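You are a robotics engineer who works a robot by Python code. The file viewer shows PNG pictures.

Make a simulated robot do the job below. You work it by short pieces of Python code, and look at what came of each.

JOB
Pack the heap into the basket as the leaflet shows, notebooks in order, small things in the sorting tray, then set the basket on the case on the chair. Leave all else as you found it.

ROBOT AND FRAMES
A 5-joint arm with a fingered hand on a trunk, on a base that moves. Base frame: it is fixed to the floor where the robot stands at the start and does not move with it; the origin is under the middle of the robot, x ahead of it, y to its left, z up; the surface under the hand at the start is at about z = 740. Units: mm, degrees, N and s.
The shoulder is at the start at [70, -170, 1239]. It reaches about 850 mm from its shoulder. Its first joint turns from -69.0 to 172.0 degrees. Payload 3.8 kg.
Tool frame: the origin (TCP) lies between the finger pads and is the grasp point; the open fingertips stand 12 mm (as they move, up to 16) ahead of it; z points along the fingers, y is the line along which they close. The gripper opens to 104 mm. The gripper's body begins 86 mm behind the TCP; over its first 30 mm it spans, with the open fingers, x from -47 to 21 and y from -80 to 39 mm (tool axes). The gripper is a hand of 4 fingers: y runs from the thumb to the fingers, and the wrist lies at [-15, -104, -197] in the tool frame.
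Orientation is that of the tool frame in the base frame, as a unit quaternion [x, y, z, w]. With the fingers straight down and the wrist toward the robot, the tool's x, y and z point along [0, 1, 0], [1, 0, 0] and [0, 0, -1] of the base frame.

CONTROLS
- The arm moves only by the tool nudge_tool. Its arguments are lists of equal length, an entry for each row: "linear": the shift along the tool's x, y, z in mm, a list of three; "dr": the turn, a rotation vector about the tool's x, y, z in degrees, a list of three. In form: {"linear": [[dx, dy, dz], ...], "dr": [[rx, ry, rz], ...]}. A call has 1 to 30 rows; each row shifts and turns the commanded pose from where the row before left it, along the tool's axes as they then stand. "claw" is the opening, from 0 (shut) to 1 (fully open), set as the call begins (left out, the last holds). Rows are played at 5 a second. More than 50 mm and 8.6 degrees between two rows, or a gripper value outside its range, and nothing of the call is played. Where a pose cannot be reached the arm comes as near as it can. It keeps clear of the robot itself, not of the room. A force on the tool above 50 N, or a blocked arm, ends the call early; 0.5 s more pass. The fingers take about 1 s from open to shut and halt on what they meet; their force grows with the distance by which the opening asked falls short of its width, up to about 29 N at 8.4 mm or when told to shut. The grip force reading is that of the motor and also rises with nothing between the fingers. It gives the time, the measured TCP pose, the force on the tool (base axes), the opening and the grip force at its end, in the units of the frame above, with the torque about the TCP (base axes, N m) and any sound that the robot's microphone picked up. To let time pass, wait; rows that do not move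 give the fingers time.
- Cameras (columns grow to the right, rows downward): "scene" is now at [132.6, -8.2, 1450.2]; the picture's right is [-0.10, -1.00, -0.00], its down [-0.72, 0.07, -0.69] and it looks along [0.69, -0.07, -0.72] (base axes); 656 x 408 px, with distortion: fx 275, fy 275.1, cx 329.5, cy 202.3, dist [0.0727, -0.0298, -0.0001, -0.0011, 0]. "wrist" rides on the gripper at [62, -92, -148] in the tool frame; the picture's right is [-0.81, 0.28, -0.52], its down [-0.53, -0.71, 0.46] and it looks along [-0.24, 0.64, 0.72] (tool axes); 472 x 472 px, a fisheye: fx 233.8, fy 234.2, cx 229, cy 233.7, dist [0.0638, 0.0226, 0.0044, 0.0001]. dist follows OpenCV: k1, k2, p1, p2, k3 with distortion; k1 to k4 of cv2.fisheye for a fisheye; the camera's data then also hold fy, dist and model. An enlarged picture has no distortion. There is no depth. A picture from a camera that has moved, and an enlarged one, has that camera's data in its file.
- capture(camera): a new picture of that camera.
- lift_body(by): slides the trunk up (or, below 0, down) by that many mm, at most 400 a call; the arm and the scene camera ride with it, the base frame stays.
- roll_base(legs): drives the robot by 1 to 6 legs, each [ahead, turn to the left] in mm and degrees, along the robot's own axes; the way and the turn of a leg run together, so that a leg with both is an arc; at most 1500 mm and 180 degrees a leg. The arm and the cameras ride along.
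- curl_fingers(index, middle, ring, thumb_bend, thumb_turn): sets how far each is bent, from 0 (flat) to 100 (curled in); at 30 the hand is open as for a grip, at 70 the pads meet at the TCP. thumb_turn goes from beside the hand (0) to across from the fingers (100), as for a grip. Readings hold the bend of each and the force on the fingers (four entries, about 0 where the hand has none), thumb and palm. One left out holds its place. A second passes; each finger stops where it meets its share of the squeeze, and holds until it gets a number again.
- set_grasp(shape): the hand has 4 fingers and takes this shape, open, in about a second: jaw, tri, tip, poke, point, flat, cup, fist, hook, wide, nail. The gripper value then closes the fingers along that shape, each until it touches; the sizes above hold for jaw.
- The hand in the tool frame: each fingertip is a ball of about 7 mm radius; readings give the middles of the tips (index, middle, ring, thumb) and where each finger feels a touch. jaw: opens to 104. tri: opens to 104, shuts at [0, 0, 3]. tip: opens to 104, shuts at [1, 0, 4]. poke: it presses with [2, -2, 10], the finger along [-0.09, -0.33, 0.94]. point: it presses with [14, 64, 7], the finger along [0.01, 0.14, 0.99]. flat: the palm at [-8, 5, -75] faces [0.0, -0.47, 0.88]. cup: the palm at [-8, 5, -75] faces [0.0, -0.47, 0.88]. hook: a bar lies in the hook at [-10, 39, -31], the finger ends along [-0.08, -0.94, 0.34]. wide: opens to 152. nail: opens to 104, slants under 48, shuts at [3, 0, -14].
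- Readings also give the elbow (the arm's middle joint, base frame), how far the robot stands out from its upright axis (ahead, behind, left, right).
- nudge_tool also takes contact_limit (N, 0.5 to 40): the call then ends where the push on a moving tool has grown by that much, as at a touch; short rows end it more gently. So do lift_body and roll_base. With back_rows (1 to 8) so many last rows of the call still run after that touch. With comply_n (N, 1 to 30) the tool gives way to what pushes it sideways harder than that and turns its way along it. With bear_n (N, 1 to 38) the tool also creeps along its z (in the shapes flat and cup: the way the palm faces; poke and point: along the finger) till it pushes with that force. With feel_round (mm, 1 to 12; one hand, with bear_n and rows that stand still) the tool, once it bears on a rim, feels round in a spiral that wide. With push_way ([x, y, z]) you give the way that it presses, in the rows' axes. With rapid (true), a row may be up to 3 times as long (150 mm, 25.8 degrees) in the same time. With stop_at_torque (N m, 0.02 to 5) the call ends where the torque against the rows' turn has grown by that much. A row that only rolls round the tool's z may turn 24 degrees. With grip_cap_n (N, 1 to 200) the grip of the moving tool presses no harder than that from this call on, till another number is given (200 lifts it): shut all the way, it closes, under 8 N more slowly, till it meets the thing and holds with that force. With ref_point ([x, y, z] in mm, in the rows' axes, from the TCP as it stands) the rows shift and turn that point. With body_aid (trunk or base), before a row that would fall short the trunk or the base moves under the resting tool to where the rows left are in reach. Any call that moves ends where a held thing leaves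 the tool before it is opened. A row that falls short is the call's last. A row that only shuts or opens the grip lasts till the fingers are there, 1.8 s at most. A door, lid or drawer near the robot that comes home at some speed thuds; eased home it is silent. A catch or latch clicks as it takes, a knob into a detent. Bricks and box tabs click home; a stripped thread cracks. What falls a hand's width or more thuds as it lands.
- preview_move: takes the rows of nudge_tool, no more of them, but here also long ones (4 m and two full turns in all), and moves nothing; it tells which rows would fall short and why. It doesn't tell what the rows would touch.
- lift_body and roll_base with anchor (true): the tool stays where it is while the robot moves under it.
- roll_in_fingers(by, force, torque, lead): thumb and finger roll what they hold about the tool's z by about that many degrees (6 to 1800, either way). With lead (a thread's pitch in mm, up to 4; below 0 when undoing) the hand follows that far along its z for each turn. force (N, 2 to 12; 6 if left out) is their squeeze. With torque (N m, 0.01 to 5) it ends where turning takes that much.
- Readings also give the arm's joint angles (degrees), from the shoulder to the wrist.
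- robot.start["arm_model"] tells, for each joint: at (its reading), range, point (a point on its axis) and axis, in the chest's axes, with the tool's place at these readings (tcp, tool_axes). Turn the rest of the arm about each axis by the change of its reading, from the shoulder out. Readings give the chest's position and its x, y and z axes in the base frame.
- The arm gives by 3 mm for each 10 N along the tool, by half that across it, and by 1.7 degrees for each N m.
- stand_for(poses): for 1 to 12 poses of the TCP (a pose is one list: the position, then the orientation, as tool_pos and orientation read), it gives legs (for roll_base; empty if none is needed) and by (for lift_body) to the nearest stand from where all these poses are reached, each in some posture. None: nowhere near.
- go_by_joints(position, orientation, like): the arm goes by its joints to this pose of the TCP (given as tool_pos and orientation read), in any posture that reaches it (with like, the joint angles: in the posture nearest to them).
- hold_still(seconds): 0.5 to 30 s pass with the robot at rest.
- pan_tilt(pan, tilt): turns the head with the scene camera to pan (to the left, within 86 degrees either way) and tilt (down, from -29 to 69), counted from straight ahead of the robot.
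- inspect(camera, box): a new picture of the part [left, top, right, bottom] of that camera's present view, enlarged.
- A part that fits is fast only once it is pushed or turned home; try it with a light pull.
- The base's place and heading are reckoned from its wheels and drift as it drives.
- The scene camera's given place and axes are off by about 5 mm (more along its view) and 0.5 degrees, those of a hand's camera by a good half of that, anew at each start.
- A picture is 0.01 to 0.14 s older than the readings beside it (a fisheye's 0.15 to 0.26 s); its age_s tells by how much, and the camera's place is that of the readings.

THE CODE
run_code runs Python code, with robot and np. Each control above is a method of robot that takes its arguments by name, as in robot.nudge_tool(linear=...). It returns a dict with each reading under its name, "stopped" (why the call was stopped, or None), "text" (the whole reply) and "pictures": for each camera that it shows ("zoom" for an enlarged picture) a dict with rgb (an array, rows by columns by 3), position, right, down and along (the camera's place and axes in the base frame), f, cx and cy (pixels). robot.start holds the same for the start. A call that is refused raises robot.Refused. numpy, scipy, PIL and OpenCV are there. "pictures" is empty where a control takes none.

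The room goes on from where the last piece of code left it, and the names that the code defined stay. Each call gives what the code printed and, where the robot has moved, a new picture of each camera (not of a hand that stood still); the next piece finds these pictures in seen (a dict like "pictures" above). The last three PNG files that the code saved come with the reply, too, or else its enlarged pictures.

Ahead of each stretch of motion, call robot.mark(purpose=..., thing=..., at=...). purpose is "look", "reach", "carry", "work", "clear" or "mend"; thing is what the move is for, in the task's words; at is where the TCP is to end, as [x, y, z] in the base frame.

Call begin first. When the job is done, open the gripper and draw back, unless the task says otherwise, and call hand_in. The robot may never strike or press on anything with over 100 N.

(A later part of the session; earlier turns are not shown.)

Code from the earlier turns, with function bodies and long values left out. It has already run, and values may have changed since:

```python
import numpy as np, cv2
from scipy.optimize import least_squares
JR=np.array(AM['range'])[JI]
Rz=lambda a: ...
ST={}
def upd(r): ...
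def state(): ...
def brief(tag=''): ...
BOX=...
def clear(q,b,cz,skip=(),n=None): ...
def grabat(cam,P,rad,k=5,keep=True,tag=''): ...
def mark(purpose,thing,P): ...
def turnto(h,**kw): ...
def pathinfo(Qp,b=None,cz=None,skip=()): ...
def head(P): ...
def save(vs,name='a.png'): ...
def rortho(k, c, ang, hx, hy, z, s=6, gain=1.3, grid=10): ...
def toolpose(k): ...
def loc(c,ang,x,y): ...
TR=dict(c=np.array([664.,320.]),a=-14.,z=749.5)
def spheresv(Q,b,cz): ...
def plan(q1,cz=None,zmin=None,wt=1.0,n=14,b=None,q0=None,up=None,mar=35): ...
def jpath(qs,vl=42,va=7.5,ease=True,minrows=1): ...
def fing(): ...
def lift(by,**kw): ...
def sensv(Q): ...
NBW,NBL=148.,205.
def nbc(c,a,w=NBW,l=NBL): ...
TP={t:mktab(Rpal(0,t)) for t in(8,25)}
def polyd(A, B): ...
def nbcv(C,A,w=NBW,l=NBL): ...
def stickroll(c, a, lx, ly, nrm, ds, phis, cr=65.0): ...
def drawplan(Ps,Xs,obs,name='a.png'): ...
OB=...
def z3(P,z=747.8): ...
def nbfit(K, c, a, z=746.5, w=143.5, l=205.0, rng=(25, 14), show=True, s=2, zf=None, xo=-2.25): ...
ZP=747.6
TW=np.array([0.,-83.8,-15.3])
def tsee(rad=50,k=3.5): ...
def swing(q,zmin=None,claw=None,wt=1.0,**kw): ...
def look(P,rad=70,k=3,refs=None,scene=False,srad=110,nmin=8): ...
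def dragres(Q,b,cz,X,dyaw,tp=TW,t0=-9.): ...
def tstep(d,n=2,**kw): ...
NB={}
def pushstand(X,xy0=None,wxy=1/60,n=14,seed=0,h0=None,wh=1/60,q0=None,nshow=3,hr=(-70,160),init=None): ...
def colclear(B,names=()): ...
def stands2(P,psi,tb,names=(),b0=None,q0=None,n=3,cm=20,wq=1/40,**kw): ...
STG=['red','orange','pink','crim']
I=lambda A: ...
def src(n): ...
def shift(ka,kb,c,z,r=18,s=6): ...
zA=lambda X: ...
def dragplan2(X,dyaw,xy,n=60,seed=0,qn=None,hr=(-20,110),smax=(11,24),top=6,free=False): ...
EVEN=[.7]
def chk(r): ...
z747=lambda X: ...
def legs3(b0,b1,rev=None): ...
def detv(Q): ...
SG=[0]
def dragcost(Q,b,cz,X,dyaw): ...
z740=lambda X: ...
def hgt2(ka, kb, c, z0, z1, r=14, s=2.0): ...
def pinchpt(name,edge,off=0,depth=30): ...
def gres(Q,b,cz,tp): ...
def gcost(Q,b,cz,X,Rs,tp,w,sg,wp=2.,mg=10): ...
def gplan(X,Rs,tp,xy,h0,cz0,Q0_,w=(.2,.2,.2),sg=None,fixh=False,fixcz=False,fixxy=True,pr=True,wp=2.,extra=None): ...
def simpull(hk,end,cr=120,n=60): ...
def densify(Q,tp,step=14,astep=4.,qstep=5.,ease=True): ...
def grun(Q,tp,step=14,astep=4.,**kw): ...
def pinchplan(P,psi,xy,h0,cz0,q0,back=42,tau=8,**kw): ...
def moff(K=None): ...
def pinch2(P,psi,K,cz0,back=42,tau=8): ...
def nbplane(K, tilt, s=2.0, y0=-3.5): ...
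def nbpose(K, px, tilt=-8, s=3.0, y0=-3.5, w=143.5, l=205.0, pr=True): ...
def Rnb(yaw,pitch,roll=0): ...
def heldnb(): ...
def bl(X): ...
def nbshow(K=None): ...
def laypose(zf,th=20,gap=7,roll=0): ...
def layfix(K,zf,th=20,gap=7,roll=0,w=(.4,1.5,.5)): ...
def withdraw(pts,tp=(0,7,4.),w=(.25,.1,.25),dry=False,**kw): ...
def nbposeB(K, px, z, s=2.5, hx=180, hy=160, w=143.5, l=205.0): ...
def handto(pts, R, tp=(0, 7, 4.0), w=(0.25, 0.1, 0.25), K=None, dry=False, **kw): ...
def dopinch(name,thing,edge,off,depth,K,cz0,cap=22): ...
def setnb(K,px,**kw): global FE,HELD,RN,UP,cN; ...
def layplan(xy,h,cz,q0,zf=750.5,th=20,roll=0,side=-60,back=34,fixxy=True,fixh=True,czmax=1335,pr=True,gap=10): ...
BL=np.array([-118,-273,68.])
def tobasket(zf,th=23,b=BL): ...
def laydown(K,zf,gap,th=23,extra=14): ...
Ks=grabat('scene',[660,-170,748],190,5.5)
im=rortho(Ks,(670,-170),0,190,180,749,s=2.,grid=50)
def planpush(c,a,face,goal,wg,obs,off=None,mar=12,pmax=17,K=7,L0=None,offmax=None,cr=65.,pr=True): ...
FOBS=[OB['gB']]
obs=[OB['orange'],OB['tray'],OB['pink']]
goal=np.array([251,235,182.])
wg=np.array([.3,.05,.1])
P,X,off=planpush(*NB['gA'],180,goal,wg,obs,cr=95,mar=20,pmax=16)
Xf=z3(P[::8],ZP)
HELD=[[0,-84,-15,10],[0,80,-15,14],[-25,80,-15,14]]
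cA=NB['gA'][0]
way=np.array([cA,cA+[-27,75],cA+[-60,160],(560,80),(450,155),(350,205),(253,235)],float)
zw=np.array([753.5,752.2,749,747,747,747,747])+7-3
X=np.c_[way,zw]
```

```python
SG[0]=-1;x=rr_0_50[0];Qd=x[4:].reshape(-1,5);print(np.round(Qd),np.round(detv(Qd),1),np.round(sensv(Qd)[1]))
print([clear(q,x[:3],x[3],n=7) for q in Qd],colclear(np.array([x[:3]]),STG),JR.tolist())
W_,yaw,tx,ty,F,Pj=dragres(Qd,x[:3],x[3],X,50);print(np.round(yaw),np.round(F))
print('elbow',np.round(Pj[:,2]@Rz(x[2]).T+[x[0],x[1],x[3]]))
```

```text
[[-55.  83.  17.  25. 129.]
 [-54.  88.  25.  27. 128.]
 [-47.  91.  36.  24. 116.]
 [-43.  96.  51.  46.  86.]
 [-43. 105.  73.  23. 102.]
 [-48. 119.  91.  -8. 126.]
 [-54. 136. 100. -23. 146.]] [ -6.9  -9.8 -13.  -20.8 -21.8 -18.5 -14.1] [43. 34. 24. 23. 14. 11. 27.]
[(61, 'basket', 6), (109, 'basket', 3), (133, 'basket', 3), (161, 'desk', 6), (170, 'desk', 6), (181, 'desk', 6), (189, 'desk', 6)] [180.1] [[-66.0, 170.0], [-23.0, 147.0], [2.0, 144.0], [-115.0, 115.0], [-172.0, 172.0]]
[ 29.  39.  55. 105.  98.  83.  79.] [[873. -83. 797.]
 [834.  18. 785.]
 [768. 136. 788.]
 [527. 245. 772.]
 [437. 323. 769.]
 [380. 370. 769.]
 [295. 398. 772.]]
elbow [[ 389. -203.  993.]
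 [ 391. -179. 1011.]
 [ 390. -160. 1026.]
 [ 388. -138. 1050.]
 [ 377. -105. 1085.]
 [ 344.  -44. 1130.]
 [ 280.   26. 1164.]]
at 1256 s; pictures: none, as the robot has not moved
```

```python
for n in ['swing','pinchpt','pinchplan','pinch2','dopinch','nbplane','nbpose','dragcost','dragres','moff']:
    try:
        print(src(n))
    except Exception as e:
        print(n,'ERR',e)
brief();print(NB);print(BOX);print(TW,SG,EVEN)
```

```text
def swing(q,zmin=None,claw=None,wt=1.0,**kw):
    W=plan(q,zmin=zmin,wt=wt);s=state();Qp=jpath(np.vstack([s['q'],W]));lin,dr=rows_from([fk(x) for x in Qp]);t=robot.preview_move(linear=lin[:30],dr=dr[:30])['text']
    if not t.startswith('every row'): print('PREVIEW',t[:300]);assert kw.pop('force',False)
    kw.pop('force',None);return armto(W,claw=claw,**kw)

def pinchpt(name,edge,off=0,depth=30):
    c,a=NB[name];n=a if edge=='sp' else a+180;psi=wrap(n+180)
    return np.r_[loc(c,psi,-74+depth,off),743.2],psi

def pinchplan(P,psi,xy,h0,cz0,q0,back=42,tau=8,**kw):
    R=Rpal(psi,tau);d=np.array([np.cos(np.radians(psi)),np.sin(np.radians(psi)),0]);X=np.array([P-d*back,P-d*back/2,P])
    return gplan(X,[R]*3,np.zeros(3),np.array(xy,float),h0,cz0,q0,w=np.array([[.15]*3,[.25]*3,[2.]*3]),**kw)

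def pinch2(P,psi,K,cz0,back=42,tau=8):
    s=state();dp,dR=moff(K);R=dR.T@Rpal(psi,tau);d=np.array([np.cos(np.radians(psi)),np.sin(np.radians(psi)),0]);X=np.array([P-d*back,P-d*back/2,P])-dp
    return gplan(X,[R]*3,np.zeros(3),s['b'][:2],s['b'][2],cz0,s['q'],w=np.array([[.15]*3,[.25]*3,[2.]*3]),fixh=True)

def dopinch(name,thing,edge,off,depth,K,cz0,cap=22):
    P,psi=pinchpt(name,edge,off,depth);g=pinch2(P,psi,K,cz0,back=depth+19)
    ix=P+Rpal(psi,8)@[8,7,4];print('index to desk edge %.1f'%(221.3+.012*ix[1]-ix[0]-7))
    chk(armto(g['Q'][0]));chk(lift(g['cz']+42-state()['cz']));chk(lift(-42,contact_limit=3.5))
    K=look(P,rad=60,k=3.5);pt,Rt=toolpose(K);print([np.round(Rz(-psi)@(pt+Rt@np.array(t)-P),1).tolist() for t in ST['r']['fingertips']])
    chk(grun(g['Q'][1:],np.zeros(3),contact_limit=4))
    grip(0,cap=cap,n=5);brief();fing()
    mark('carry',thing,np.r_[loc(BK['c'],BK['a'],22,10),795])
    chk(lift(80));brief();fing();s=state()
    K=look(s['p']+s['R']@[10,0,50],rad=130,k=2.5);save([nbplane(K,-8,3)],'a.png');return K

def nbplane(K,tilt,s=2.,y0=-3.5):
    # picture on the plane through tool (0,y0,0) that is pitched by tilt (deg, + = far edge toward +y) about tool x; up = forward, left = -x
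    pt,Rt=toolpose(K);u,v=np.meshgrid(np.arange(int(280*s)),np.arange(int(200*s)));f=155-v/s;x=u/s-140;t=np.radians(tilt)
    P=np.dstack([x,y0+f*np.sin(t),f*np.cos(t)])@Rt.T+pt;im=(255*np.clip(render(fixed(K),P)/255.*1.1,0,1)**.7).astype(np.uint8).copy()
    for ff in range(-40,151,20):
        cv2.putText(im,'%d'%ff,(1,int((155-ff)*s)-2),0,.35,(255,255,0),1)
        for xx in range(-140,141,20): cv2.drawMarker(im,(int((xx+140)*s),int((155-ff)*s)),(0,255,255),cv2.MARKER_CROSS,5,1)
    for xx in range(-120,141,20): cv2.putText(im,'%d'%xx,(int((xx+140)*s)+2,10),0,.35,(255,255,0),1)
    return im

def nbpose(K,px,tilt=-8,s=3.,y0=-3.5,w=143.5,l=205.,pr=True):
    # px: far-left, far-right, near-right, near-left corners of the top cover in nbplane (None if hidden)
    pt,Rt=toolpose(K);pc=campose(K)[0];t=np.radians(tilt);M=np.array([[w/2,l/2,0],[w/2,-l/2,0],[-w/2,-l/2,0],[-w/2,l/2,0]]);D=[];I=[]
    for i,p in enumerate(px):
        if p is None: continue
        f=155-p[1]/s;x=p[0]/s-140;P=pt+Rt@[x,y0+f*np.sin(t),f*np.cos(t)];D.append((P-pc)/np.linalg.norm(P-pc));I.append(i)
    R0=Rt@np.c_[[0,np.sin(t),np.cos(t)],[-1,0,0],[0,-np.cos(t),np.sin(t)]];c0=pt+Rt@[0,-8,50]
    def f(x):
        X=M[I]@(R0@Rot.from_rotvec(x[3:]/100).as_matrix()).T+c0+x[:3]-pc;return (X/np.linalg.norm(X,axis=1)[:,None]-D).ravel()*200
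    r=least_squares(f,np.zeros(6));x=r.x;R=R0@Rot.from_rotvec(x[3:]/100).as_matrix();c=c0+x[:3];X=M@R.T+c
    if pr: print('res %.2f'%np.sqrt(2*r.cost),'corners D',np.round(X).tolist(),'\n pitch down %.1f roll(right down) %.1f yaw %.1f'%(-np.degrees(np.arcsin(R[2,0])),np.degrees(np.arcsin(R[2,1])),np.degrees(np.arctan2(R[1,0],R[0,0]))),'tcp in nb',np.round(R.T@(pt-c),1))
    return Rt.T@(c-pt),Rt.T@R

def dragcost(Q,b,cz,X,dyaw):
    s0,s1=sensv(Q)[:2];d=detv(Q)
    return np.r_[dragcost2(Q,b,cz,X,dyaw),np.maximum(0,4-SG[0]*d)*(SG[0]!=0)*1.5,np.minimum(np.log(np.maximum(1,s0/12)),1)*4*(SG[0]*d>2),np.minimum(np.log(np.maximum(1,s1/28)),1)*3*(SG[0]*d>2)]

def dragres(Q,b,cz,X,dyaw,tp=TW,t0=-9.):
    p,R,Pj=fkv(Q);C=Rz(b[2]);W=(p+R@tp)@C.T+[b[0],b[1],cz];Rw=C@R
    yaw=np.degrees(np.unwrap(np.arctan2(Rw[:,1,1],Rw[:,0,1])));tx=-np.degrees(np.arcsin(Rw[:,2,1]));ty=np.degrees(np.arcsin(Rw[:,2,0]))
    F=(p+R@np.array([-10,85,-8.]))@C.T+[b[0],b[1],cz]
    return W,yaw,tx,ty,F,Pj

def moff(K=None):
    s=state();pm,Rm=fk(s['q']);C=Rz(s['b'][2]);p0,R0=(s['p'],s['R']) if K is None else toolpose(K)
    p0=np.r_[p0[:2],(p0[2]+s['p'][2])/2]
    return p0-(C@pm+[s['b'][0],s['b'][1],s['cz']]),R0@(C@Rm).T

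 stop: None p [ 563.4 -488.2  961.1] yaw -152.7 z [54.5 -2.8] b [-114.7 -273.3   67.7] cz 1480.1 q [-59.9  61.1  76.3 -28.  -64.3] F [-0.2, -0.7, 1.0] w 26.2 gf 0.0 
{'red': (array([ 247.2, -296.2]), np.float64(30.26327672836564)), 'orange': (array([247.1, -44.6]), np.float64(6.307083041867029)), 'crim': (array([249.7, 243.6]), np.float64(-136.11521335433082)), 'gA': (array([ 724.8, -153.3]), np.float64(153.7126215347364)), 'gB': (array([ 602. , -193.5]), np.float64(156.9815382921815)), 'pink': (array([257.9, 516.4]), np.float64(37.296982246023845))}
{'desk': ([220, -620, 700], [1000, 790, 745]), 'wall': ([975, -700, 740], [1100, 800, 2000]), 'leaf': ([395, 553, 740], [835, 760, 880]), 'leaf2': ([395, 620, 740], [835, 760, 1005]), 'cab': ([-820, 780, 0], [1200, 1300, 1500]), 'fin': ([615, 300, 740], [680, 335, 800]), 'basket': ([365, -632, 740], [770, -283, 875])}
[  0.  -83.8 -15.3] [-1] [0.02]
at 1256 s; pictures: none, as the robot has not moved
```

```python
from PIL import Image
a=robot.capture(camera='scene')['pictures']['scene']['rgb'];b=robot.capture(camera='wrist')['pictures']['wrist']['rgb']
Image.fromarray(a).resize((1312,816),Image.LANCZOS).save('a.png');Image.fromarray(b).resize((944,944),Image.LANCZOS).save('b.png')
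x=rr_0_50[0];print(np.round(x[:4],1));print(np.round(x[4:].reshape(-1,5)));print(np.round(X,1) if 'X' in globals() else None);print(way)
```

```text
[-114.7 -273.3   92.1 1042.7]
[[-55.  83.  17.  25. 129.]
 [-54.  88.  25.  27. 128.]
 [-47.  91.  36.  24. 116.]
 [-43.  96.  51.  46.  86.]
 [-43. 105.  73.  23. 102.]
 [-48. 119.  91.  -8. 126.]
 [-54. 136. 100. -23. 146.]]
[[ 724.8 -153.3  757.5]
 [ 697.8  -78.3  756.2]
 [ 664.8    6.7  753. ]
 [ 560.    80.   751. ]
 [ 450.   155.   751. ]
 [ 350.   205.   751. ]
 [ 253.   235.   751. ]]
[[ 724.8 -153.3]
 [ 697.8  -78.3]
 [ 664.8    6.7]
 [ 560.    80. ]
 [ 450.   155. ]
 [ 350.   205. ]
 [ 253.   235. ]]
at 1256 s; pictures: a.png, b.png
```

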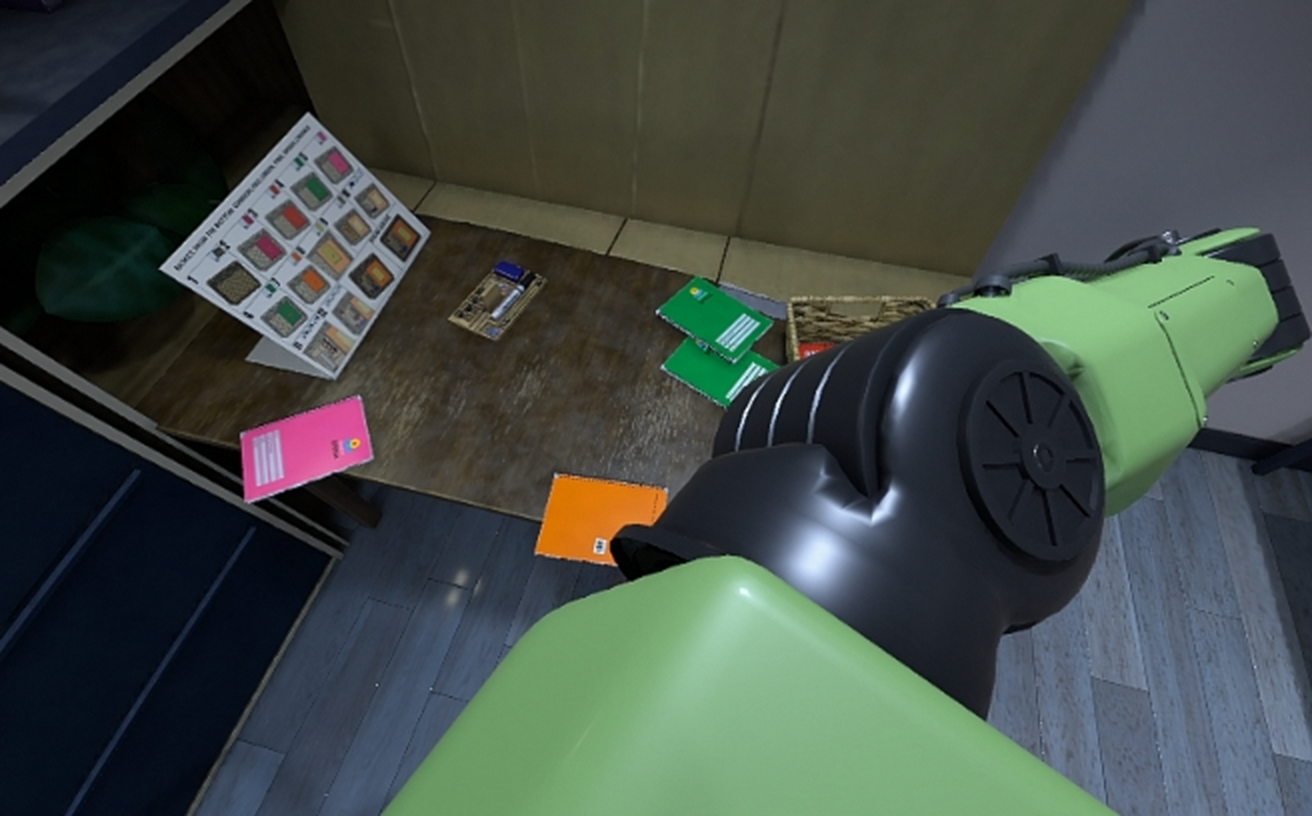

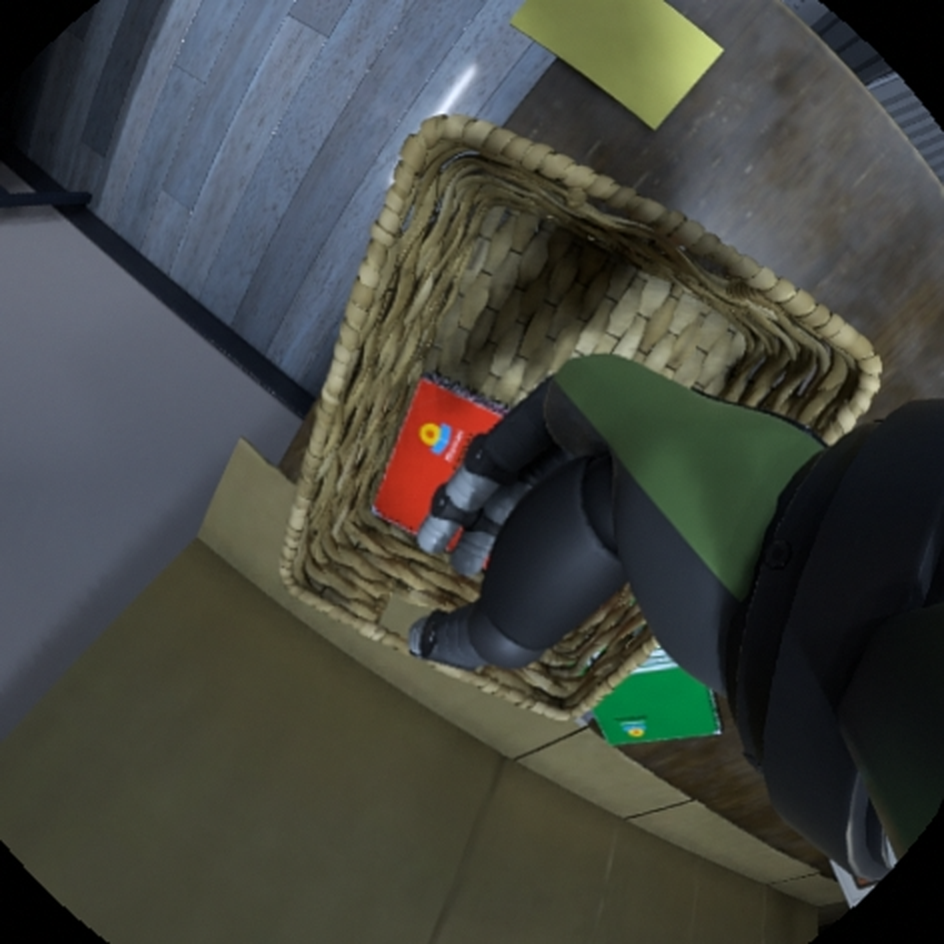

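```python
Qd=x[4:].reshape(-1,5).copy();bD=x[:3].copy();czD=x[3];Xd=X.copy()
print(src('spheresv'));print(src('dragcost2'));print(np.round(HELD).tolist())
Qx=densify(Qd,TW,step=25)
S,r,p,R=spheresv(Qx,bD,czD)
trc=TR['c'];tra=TR['a']
for i in range(len(Qx)):
    L=(S[i,:,:2]-trc)@Rz(tra)[:2,:2];Lz=np.c_[L,S[i,:,2]]
    d=np.linalg.norm(np.maximum(np.maximum(np.array([-90,-65,740])-Lz,Lz-np.array([102,54,765])),0),axis=1)-r
    d2=np.linalg.norm(np.maximum(np.maximum(np.array([-34,-10,740])-Lz,Lz-np.array([15,0,799])),0),axis=1)-r
    W,yaw,tx,ty,F,_=dragres(Qx[i:i+1],bD,czD,None,None)
    print(np.round(W[0]),'yaw %.0f tx %.0f ty %.0f'%(yaw[0],tx[0],ty[0]),'F',np.round(F[0]),'tray %.0f fin %.0f'%(d.min(),d2.min()),clear(Qx[i],bD,czD,skip=('desk',)),'det %.0f'%detv(Qx[i:i+1])[0])
```

```text
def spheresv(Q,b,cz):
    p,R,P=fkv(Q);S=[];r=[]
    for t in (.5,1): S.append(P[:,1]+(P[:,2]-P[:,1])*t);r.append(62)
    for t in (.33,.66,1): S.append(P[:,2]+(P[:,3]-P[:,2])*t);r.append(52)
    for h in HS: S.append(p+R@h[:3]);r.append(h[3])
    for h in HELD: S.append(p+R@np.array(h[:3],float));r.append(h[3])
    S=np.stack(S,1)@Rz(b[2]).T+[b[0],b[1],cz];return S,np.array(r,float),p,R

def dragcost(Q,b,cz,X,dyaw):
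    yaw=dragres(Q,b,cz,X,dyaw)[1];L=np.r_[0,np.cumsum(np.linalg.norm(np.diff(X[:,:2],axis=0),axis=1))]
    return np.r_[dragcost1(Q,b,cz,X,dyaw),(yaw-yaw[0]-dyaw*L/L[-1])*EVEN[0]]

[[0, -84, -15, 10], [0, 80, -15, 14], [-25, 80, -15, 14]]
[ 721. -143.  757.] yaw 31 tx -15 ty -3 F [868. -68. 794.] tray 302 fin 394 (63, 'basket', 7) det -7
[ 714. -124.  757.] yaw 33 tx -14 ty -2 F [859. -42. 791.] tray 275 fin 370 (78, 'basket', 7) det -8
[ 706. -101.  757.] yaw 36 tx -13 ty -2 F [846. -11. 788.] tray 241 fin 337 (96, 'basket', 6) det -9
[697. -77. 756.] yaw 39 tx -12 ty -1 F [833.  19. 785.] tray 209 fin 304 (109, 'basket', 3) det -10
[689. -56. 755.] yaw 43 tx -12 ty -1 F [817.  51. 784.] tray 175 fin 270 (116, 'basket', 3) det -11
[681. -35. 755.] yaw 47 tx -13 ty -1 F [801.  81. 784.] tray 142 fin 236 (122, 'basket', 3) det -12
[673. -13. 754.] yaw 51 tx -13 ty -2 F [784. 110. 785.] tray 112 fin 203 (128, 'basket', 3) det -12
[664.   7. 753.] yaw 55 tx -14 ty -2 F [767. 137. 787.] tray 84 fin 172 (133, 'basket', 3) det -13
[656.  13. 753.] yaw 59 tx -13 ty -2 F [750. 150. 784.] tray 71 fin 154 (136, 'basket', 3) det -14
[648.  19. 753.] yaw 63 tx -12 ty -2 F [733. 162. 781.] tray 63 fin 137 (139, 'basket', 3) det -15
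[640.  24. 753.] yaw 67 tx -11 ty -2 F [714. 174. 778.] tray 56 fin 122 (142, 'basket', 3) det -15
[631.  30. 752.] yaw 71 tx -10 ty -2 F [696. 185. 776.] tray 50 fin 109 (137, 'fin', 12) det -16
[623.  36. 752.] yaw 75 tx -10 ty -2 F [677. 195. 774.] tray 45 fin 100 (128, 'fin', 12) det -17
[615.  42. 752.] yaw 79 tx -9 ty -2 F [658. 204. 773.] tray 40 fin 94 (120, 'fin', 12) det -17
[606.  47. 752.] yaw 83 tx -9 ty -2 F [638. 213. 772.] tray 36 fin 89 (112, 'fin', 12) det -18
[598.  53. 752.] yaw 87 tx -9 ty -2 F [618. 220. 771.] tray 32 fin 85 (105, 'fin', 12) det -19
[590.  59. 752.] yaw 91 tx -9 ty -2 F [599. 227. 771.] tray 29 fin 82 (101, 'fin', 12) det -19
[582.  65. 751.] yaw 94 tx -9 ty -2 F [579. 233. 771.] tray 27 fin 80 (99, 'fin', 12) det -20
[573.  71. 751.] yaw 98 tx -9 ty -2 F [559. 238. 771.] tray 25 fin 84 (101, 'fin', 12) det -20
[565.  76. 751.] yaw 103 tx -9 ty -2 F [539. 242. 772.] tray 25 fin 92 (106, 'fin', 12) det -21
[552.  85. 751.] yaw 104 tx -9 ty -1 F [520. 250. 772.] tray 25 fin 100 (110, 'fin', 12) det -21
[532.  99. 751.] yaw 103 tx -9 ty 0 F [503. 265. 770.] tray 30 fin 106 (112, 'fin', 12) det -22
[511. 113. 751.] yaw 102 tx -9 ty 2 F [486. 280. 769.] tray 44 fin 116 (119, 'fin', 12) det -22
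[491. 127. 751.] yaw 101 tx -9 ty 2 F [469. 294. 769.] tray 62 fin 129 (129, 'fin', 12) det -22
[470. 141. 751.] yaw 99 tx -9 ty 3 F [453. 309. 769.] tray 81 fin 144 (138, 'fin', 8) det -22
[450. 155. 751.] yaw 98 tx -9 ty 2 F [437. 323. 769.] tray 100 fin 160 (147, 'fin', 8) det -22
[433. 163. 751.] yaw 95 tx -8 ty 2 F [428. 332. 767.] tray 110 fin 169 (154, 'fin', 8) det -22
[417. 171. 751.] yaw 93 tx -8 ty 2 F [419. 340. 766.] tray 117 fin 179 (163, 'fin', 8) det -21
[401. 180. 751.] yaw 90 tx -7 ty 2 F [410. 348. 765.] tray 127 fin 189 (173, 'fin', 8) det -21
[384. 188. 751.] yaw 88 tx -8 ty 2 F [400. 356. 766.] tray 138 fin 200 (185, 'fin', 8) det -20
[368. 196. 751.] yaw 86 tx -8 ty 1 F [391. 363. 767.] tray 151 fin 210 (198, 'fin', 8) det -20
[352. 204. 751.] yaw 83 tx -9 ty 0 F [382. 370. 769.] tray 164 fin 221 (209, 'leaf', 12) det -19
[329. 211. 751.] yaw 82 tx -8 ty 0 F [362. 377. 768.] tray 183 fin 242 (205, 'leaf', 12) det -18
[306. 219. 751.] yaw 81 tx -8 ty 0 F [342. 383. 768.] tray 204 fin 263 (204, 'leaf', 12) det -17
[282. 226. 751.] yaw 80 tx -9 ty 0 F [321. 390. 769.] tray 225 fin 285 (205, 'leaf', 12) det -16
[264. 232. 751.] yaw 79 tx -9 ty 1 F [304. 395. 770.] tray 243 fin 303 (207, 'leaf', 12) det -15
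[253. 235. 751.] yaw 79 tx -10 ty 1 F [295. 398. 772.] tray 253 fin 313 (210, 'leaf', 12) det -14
at 1256 s; pictures: none, as the robot has not moved
```

```python
mark('reach','green notebook',Xd[0])
chk(turnto(bD[2]+.5));brief()
W=plan(Qd[0],zmin=950,wt=0);pathinfo(jpath(np.vstack([state()['q'],W])))
print(min(clear(q,state()['b'],state()['cz']) for q in W))
chk(swing(Qd[0],zmin=950,wt=0));upd(robot.set_grasp(shape='wide'));brief()
head([560,-60,740])
chk(lift(czD+60-state()['cz']));brief()
Kw,Ks=look(np.r_[NB['gA'][0],750],rad=190,k=2.2,scene=True,srad=520,nmin=25)
pt,Rt=toolpose(Kw);print('thumb',pt+Rt@TW,ST['r']['fingertips'])
c,a=nbfit(Kw,*NB['gA'],z=752)
```

```text
stop: None p [ 590.7 -173.4  961.8] yaw -126.9 z [50.3 21.3] b [-117.3 -274.2   93.4] cz 1480.8 q [-59.8  61.   76.1 -27.9 -64.5] F [0.2, 0.4, 0.2] w 26.2 gf 0.1 
rows 26 z 962..1203 tilt max 74 clear (86, 'basket', 12)
(97, 'basket', 12)
rows 26 z 962..1203 tilt max 74 clear (86, 'basket', 12)
 stop: None p [ 793.9  -91.8 1202.7] yaw 30.3 z [15.4  4.5] b [-115.8 -272.    93.3] cz 1484.0 q [-54.3  82.5  17.9  24.4 128.8] F [0.0, 0.0, 0.8] w 147.3 gf 0.1 
 stop: None p [794.4 -93.1 821.7] yaw 30.5 z [15.4  4.6] b [-117.6 -272.7   93.3] cz 1099.5 q [-54.4  82.6  17.5  24.8 129. ] F [-0.2, 0.2, -0.3] w 151.9 gf 0.0 
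look [11, 979, 17, 649, 0, 599] G [-2.82, -0.79, 1.32] nz [ 0.2 -0.2 -0.4] tool [796.9 -97.3 821.4] 30.2
thumb [ 723.1 -139.1  813.3] [[7.0, 82.4, -13.6], [-10.7, 82.6, -13.4], [-28.1, 84.0, -16.1], [-0.1, -84.8, -14.2]]
nbfit [ 725.4 -150.8] 151.7 score 0.33
at 1271 s; pictures: scene, wrist, a.png
```

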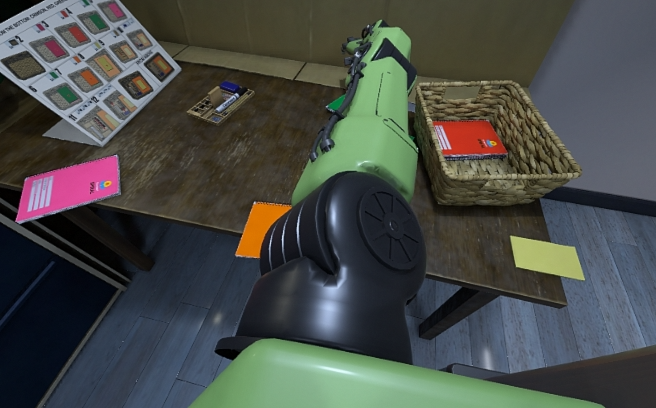

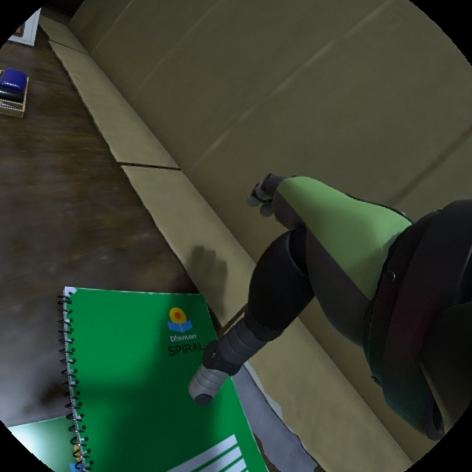

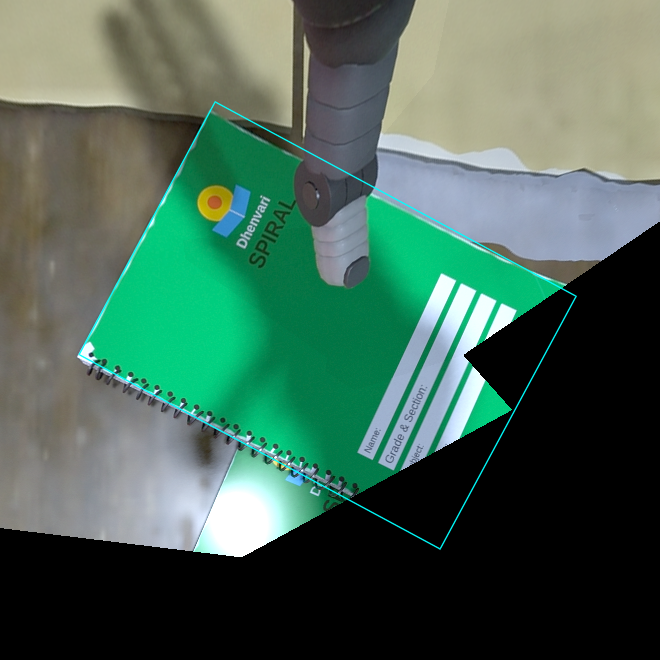

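```python
NB['gA']=(c,a)
chk(tstep([1.5,-11,0]))
chk(lift(-42));r=lift(-24,contact_limit=3);brief();fing()
Kw,th=tsee(rad=150,k=2.2);print(th)
```

```text
stop: the force on the tool changed by as much as was asked; the commanded pose is now the measured one p [ 796.8 -109.2  768.2] yaw 29.5 z [15.2  4.3] b [-115.2 -273.6   93. ] cz 1047.9 q [-54.4  81.9  16.1  26.  128.8] F [0.2, 0.3, 1.2] w 151.9 gf 0.1 
  ff [0.0, 0.0, 0.0, 0.0, 1.6, 0.0] touch [None, None, None, [0.6, -86.2, -8.6]] tips [7.0, 82.4, -13.6] [-0.1, -84.8, -14.2]
look [10, 16, 0] G [-2.76, -0.9, 1.35] nz [ 0.2  0.1 -0.2] tool [ 797.9 -108.7  767.6] 29.6
[ 723.7 -149.7  759.6]
at 1274 s; pictures: scene, wrist, 3278_zoom.png, 3279_zoom.png, 3280_zoom.png
```

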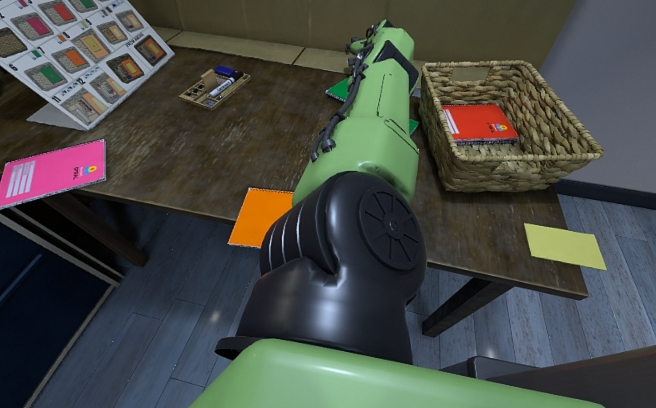

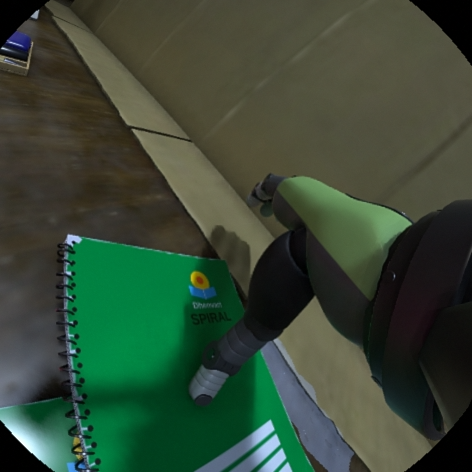

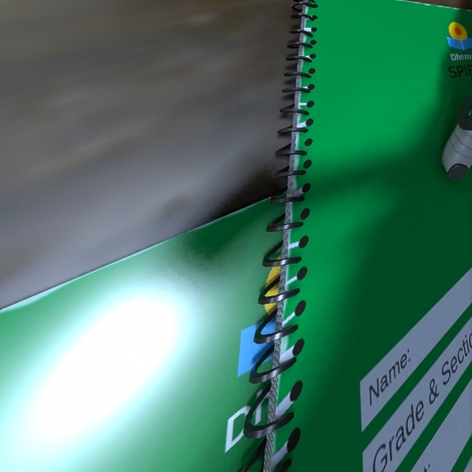

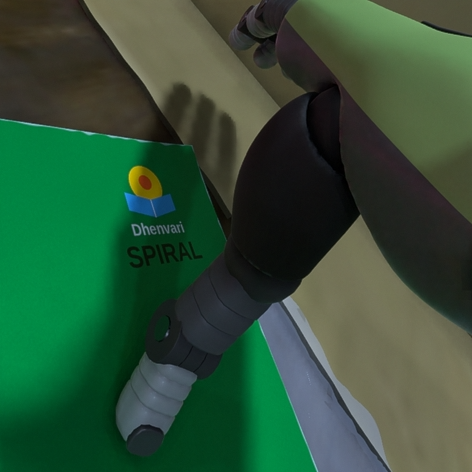

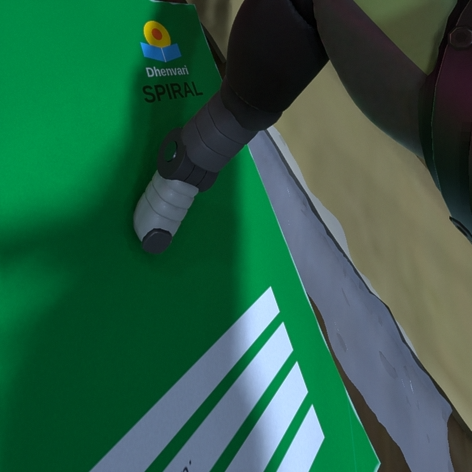

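```python
s_=src('drag2').replace('def drag2','def drag3').replace("X=np.array([xm]+[np.r_[np.array(p[:2])+off[:2],xm[2]+dz] for p in pts])","X=np.array([xm]+[np.r_[np.array(p[:2])+off[:2],xm[2]+d_] for p,d_ in zip(pts,np.broadcast_to(dz,len(pts)))])")
exec(s_)
mark('work','green notebook',np.r_[way[-1],751])
lift(-2.5);brief();fing()
Kw,th=tsee(rad=150,k=2.2);print(th)
Qn=drag3(way[1:],45,Kw,Qd[1:],dz=[-1.2,-4.2,-5.8,-5.8,-5.8,-5.8],dry=True,upto=2)
print(np.round(Qn),detv(Qn))
```

```text
stop: None p [ 796.7 -108.6  766.5] yaw 29.5 z [15.2  4.1] b [-115.  -273.7   93.1] cz 1047.8 q [-54.5  81.9  16.5  25.7 128.9] F [0.6, 0.4, 3.2] w 151.9 gf 0.1 
  ff [0.1, 0.0, 0.0, 0.1, 3.4, 0.1] touch [None, None, None, [0.6, -85.0, -9.6]] tips [7.0, 82.4, -13.6] [-1.0, -83.1, -16.3]
look [10, 16, 0] G [-2.4, -0.62, 1.31] nz [ 0.7 -0.1 -0.1] tool [ 797.1 -108.6  766. ] 29.4
[ 722.8 -149.5  758.4]
yaw [ 30.  38.  55. 106. 102.  85.  75.] tx [-15. -13. -14.  -9.  -9.  -9. -11.] ty [-4. -1. -2. -2.  2.  1.  3.] err 0.0 q1 [-52. 132. 101. -26. 147.]
rows 12
[[-54.  82.  16.  26. 129.]
 [-54.  87.  24.  27. 128.]
 [-47.  90.  34.  25. 115.]] [ -6.8  -9.5 -12.8]
at 1275 s; pictures: scene, wrist, 3285_zoom.png, 3286_zoom.png, 3287_zoom.png
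```

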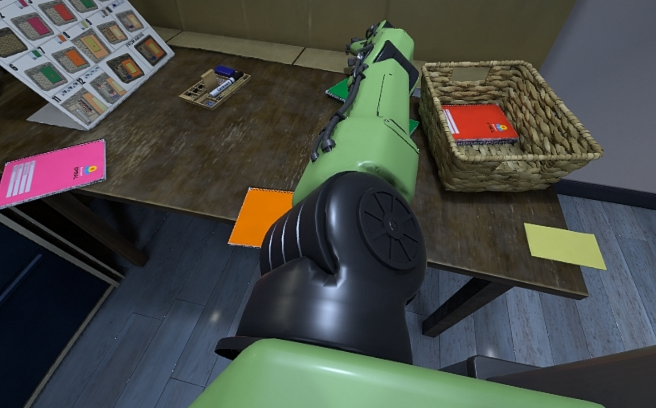

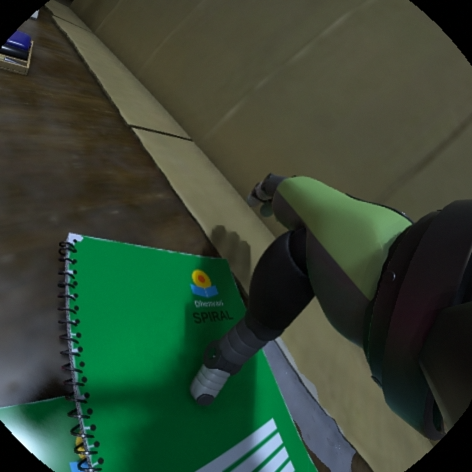

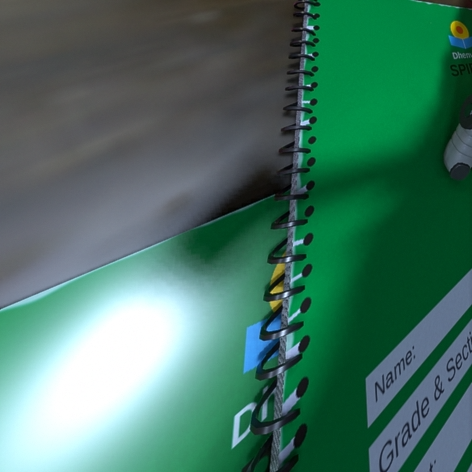

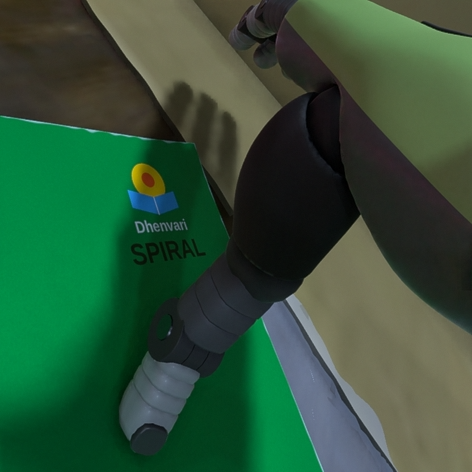

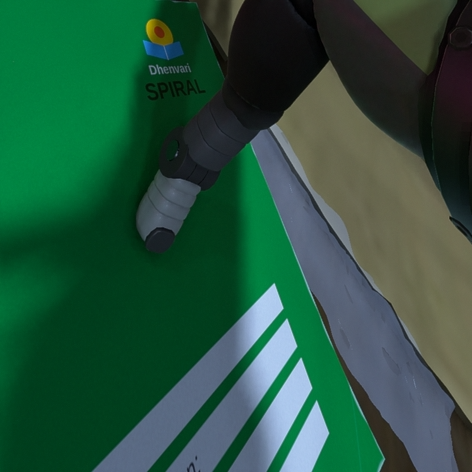

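```python
Qn=drag3(way[1:],45,Kw,Qd[1:],dz=[-1.8,-4.8,-6.3,-6.3,-6.3,-6.3],upto=2,contact_limit=8)
Kw,Ks=look(np.r_[way[2],750],rad=220,k=2.2,scene=True,srad=520,nmin=25);pt,Rt=toolpose(Kw);th=pt+Rt@TW;print('thumb',th)
c,a=nbfit(Kw,th[:2],NB['gA'][1],z=748,rng=(25,21))
```

```text
yaw [ 30.  38.  55. 106. 101.  85.  75.] tx [-15. -13. -14.  -9.  -9.  -9. -11.] ty [-4. -1. -2. -2.  2.  1.  3.] err 0.0 q1 [-53. 132. 101. -26. 147.]
rows 12
 stop: None p [714.3  75.2 759.3] yaw 55.4 z [9.7 9.8] b [-116.2 -274.8   93. ] cz 1045.1 q [-46.9  90.1  33.8  26.2 115.1] F [0.9, -2.2, 4.6] w 151.9 gf 0.1 
  ff [0.0, 0.0, 0.0, 0.1, 4.7, 0.1] touch [None, None, None, [1.0, -84.5, -11.4]] tips [7.0, 82.4, -13.6] [-1.8, -84.2, -15.9]
look [240, 954, 108, 672, 97, 596] G [-2.18, -0.24, 1.26] nz [ 1.1 -0.3 -0.9] tool [714.5  73.  759.9] 55.2
thumb [665.4   3.6 755.1]
nbfit [652.  -57.1] 155.0 score 0.07
at 1284 s; pictures: scene, wrist, a.png
```

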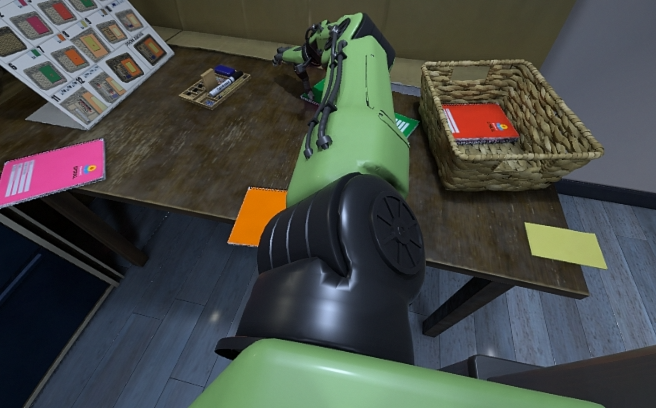

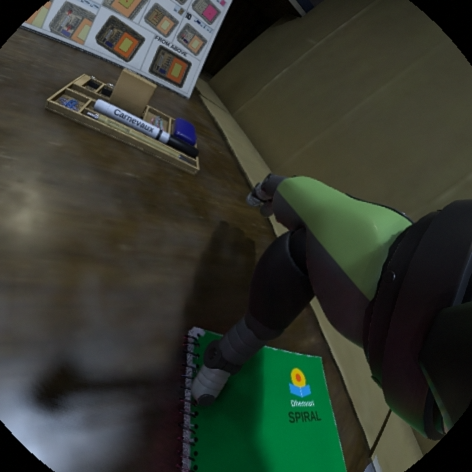

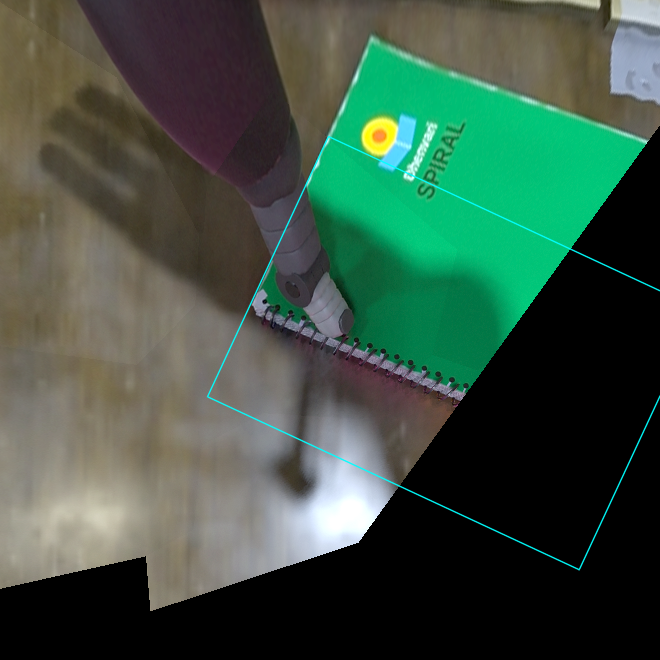

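```python
c,a=nbfit(Kw,np.array([702.4,-81.4]),156,z=748,rng=(10,7))
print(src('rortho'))
save([rortho(Ks,np.array([640,-100.]),0,220,220,747,s=2,grid=20)],'b.png')
```

```text
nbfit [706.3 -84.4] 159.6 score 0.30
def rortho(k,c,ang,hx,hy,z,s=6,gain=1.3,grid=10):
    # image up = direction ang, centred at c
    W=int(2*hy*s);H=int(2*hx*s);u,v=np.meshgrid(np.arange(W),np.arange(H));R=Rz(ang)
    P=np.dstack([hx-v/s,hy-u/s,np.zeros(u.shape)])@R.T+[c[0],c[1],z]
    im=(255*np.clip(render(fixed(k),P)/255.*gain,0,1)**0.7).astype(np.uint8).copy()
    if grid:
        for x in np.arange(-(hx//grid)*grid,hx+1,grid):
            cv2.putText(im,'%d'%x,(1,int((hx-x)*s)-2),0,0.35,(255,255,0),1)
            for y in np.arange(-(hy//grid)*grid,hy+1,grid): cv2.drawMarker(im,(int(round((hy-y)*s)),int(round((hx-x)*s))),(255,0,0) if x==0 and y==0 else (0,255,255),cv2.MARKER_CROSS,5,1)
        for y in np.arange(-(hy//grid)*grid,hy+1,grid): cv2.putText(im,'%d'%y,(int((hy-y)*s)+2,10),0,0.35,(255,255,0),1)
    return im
at 1284 s; pictures: a.png, b.png
```

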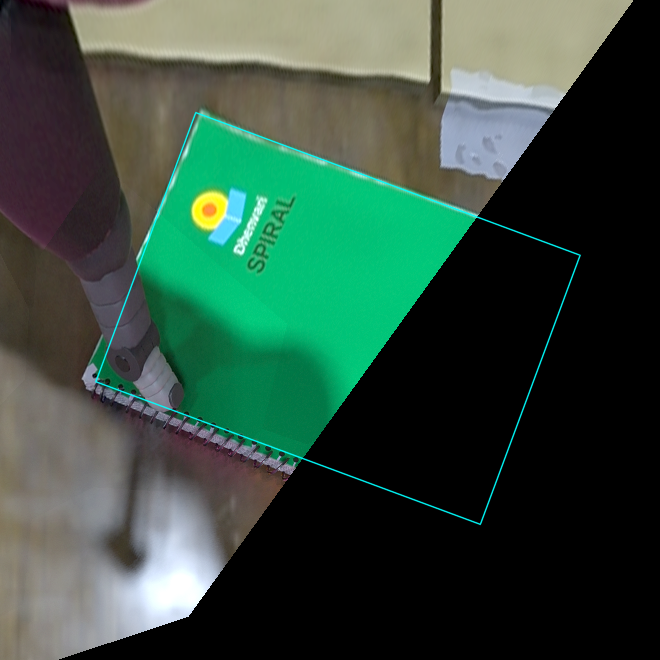

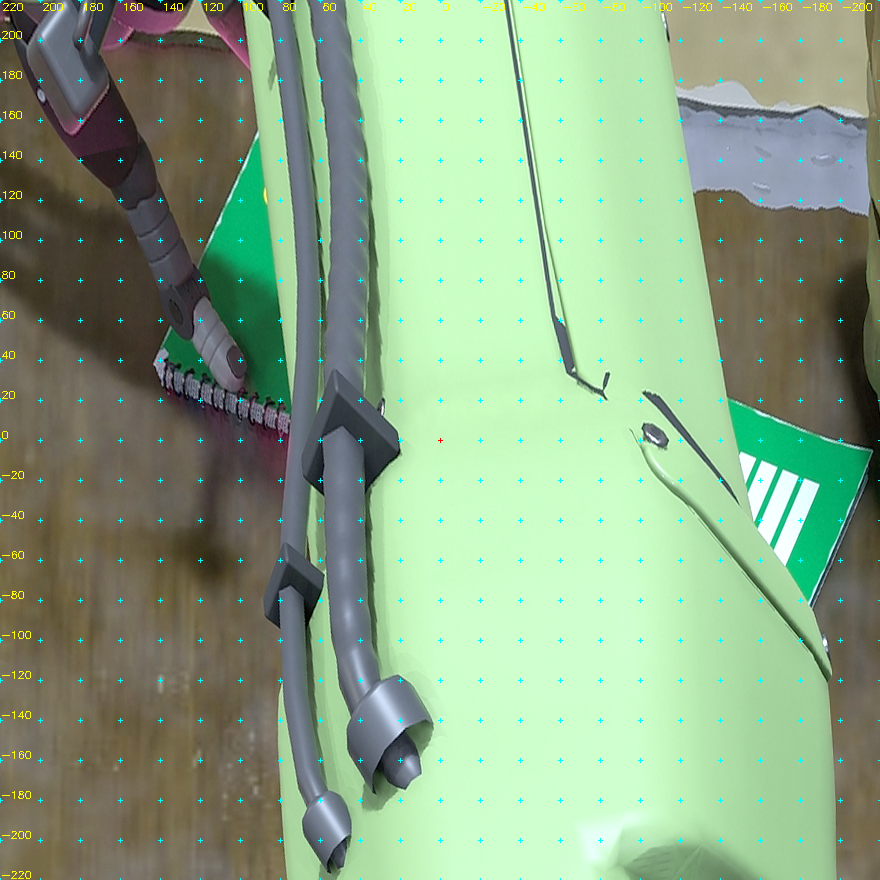

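```python
NB['gA']=(np.array([704,-83.]),158.)
Qn2=drag3([(612,44),(560,80),(450,155),(350,205),(253,235)],20,Kw,np.vstack([(Qn[-1]+Qd[3])/2,Qd[3:]]),dz=[-1.5,-2.2,-2.2,-2.2,-2.2],upto=2,contact_limit=8)
Kw,Ks=look(np.r_[590,20,750],rad=220,k=2.2,scene=True,srad=520,nmin=25);pt,Rt=toolpose(Kw);th=pt+Rt@TW;print('thumb',th)
save([rortho(Kw,np.array([600,0.]),0,200,200,747,s=2,grid=20)],'a.png');save([rortho(Ks,np.array([600,-60.]),0,220,260,747,s=1.6,grid=20)],'b.png')
```

```text
yaw [ 55.  77. 106. 102.  86.  76.] tx [-14. -10. -10.  -9.  -9. -11.] ty [-2. -0. -2.  2.  0.  3.] err 0.0 q1 [-52. 132. 101. -25. 147.]
rows 15
 stop: None p [538.7 164.9 752.4] yaw 105.7 z [-0.2  9.5] b [-115.2 -273.7   93. ] cz 1042.7 q [-43.4  96.1  49.5  48.   86. ] F [0.9, -2.7, 3.4] w 151.9 gf 0.1 
  ff [0.0, 0.1, 0.0, 0.0, 4.3, 0.0] touch [None, None, None, [3.2, -85.8, -11.7]] tips [7.0, 82.4, -13.6] [-0.3, -84.8, -16.5]
look [339, 806, 196, 636, 261, 497] G [-2.34, -0.14, 1.27] nz [-0.2  1.4  1. ] tool [538.4 165.3 752.7] 105.8
thumb [560.9  83.2 754.3]
at 1292 s; pictures: scene, wrist, a.png, b.png
```

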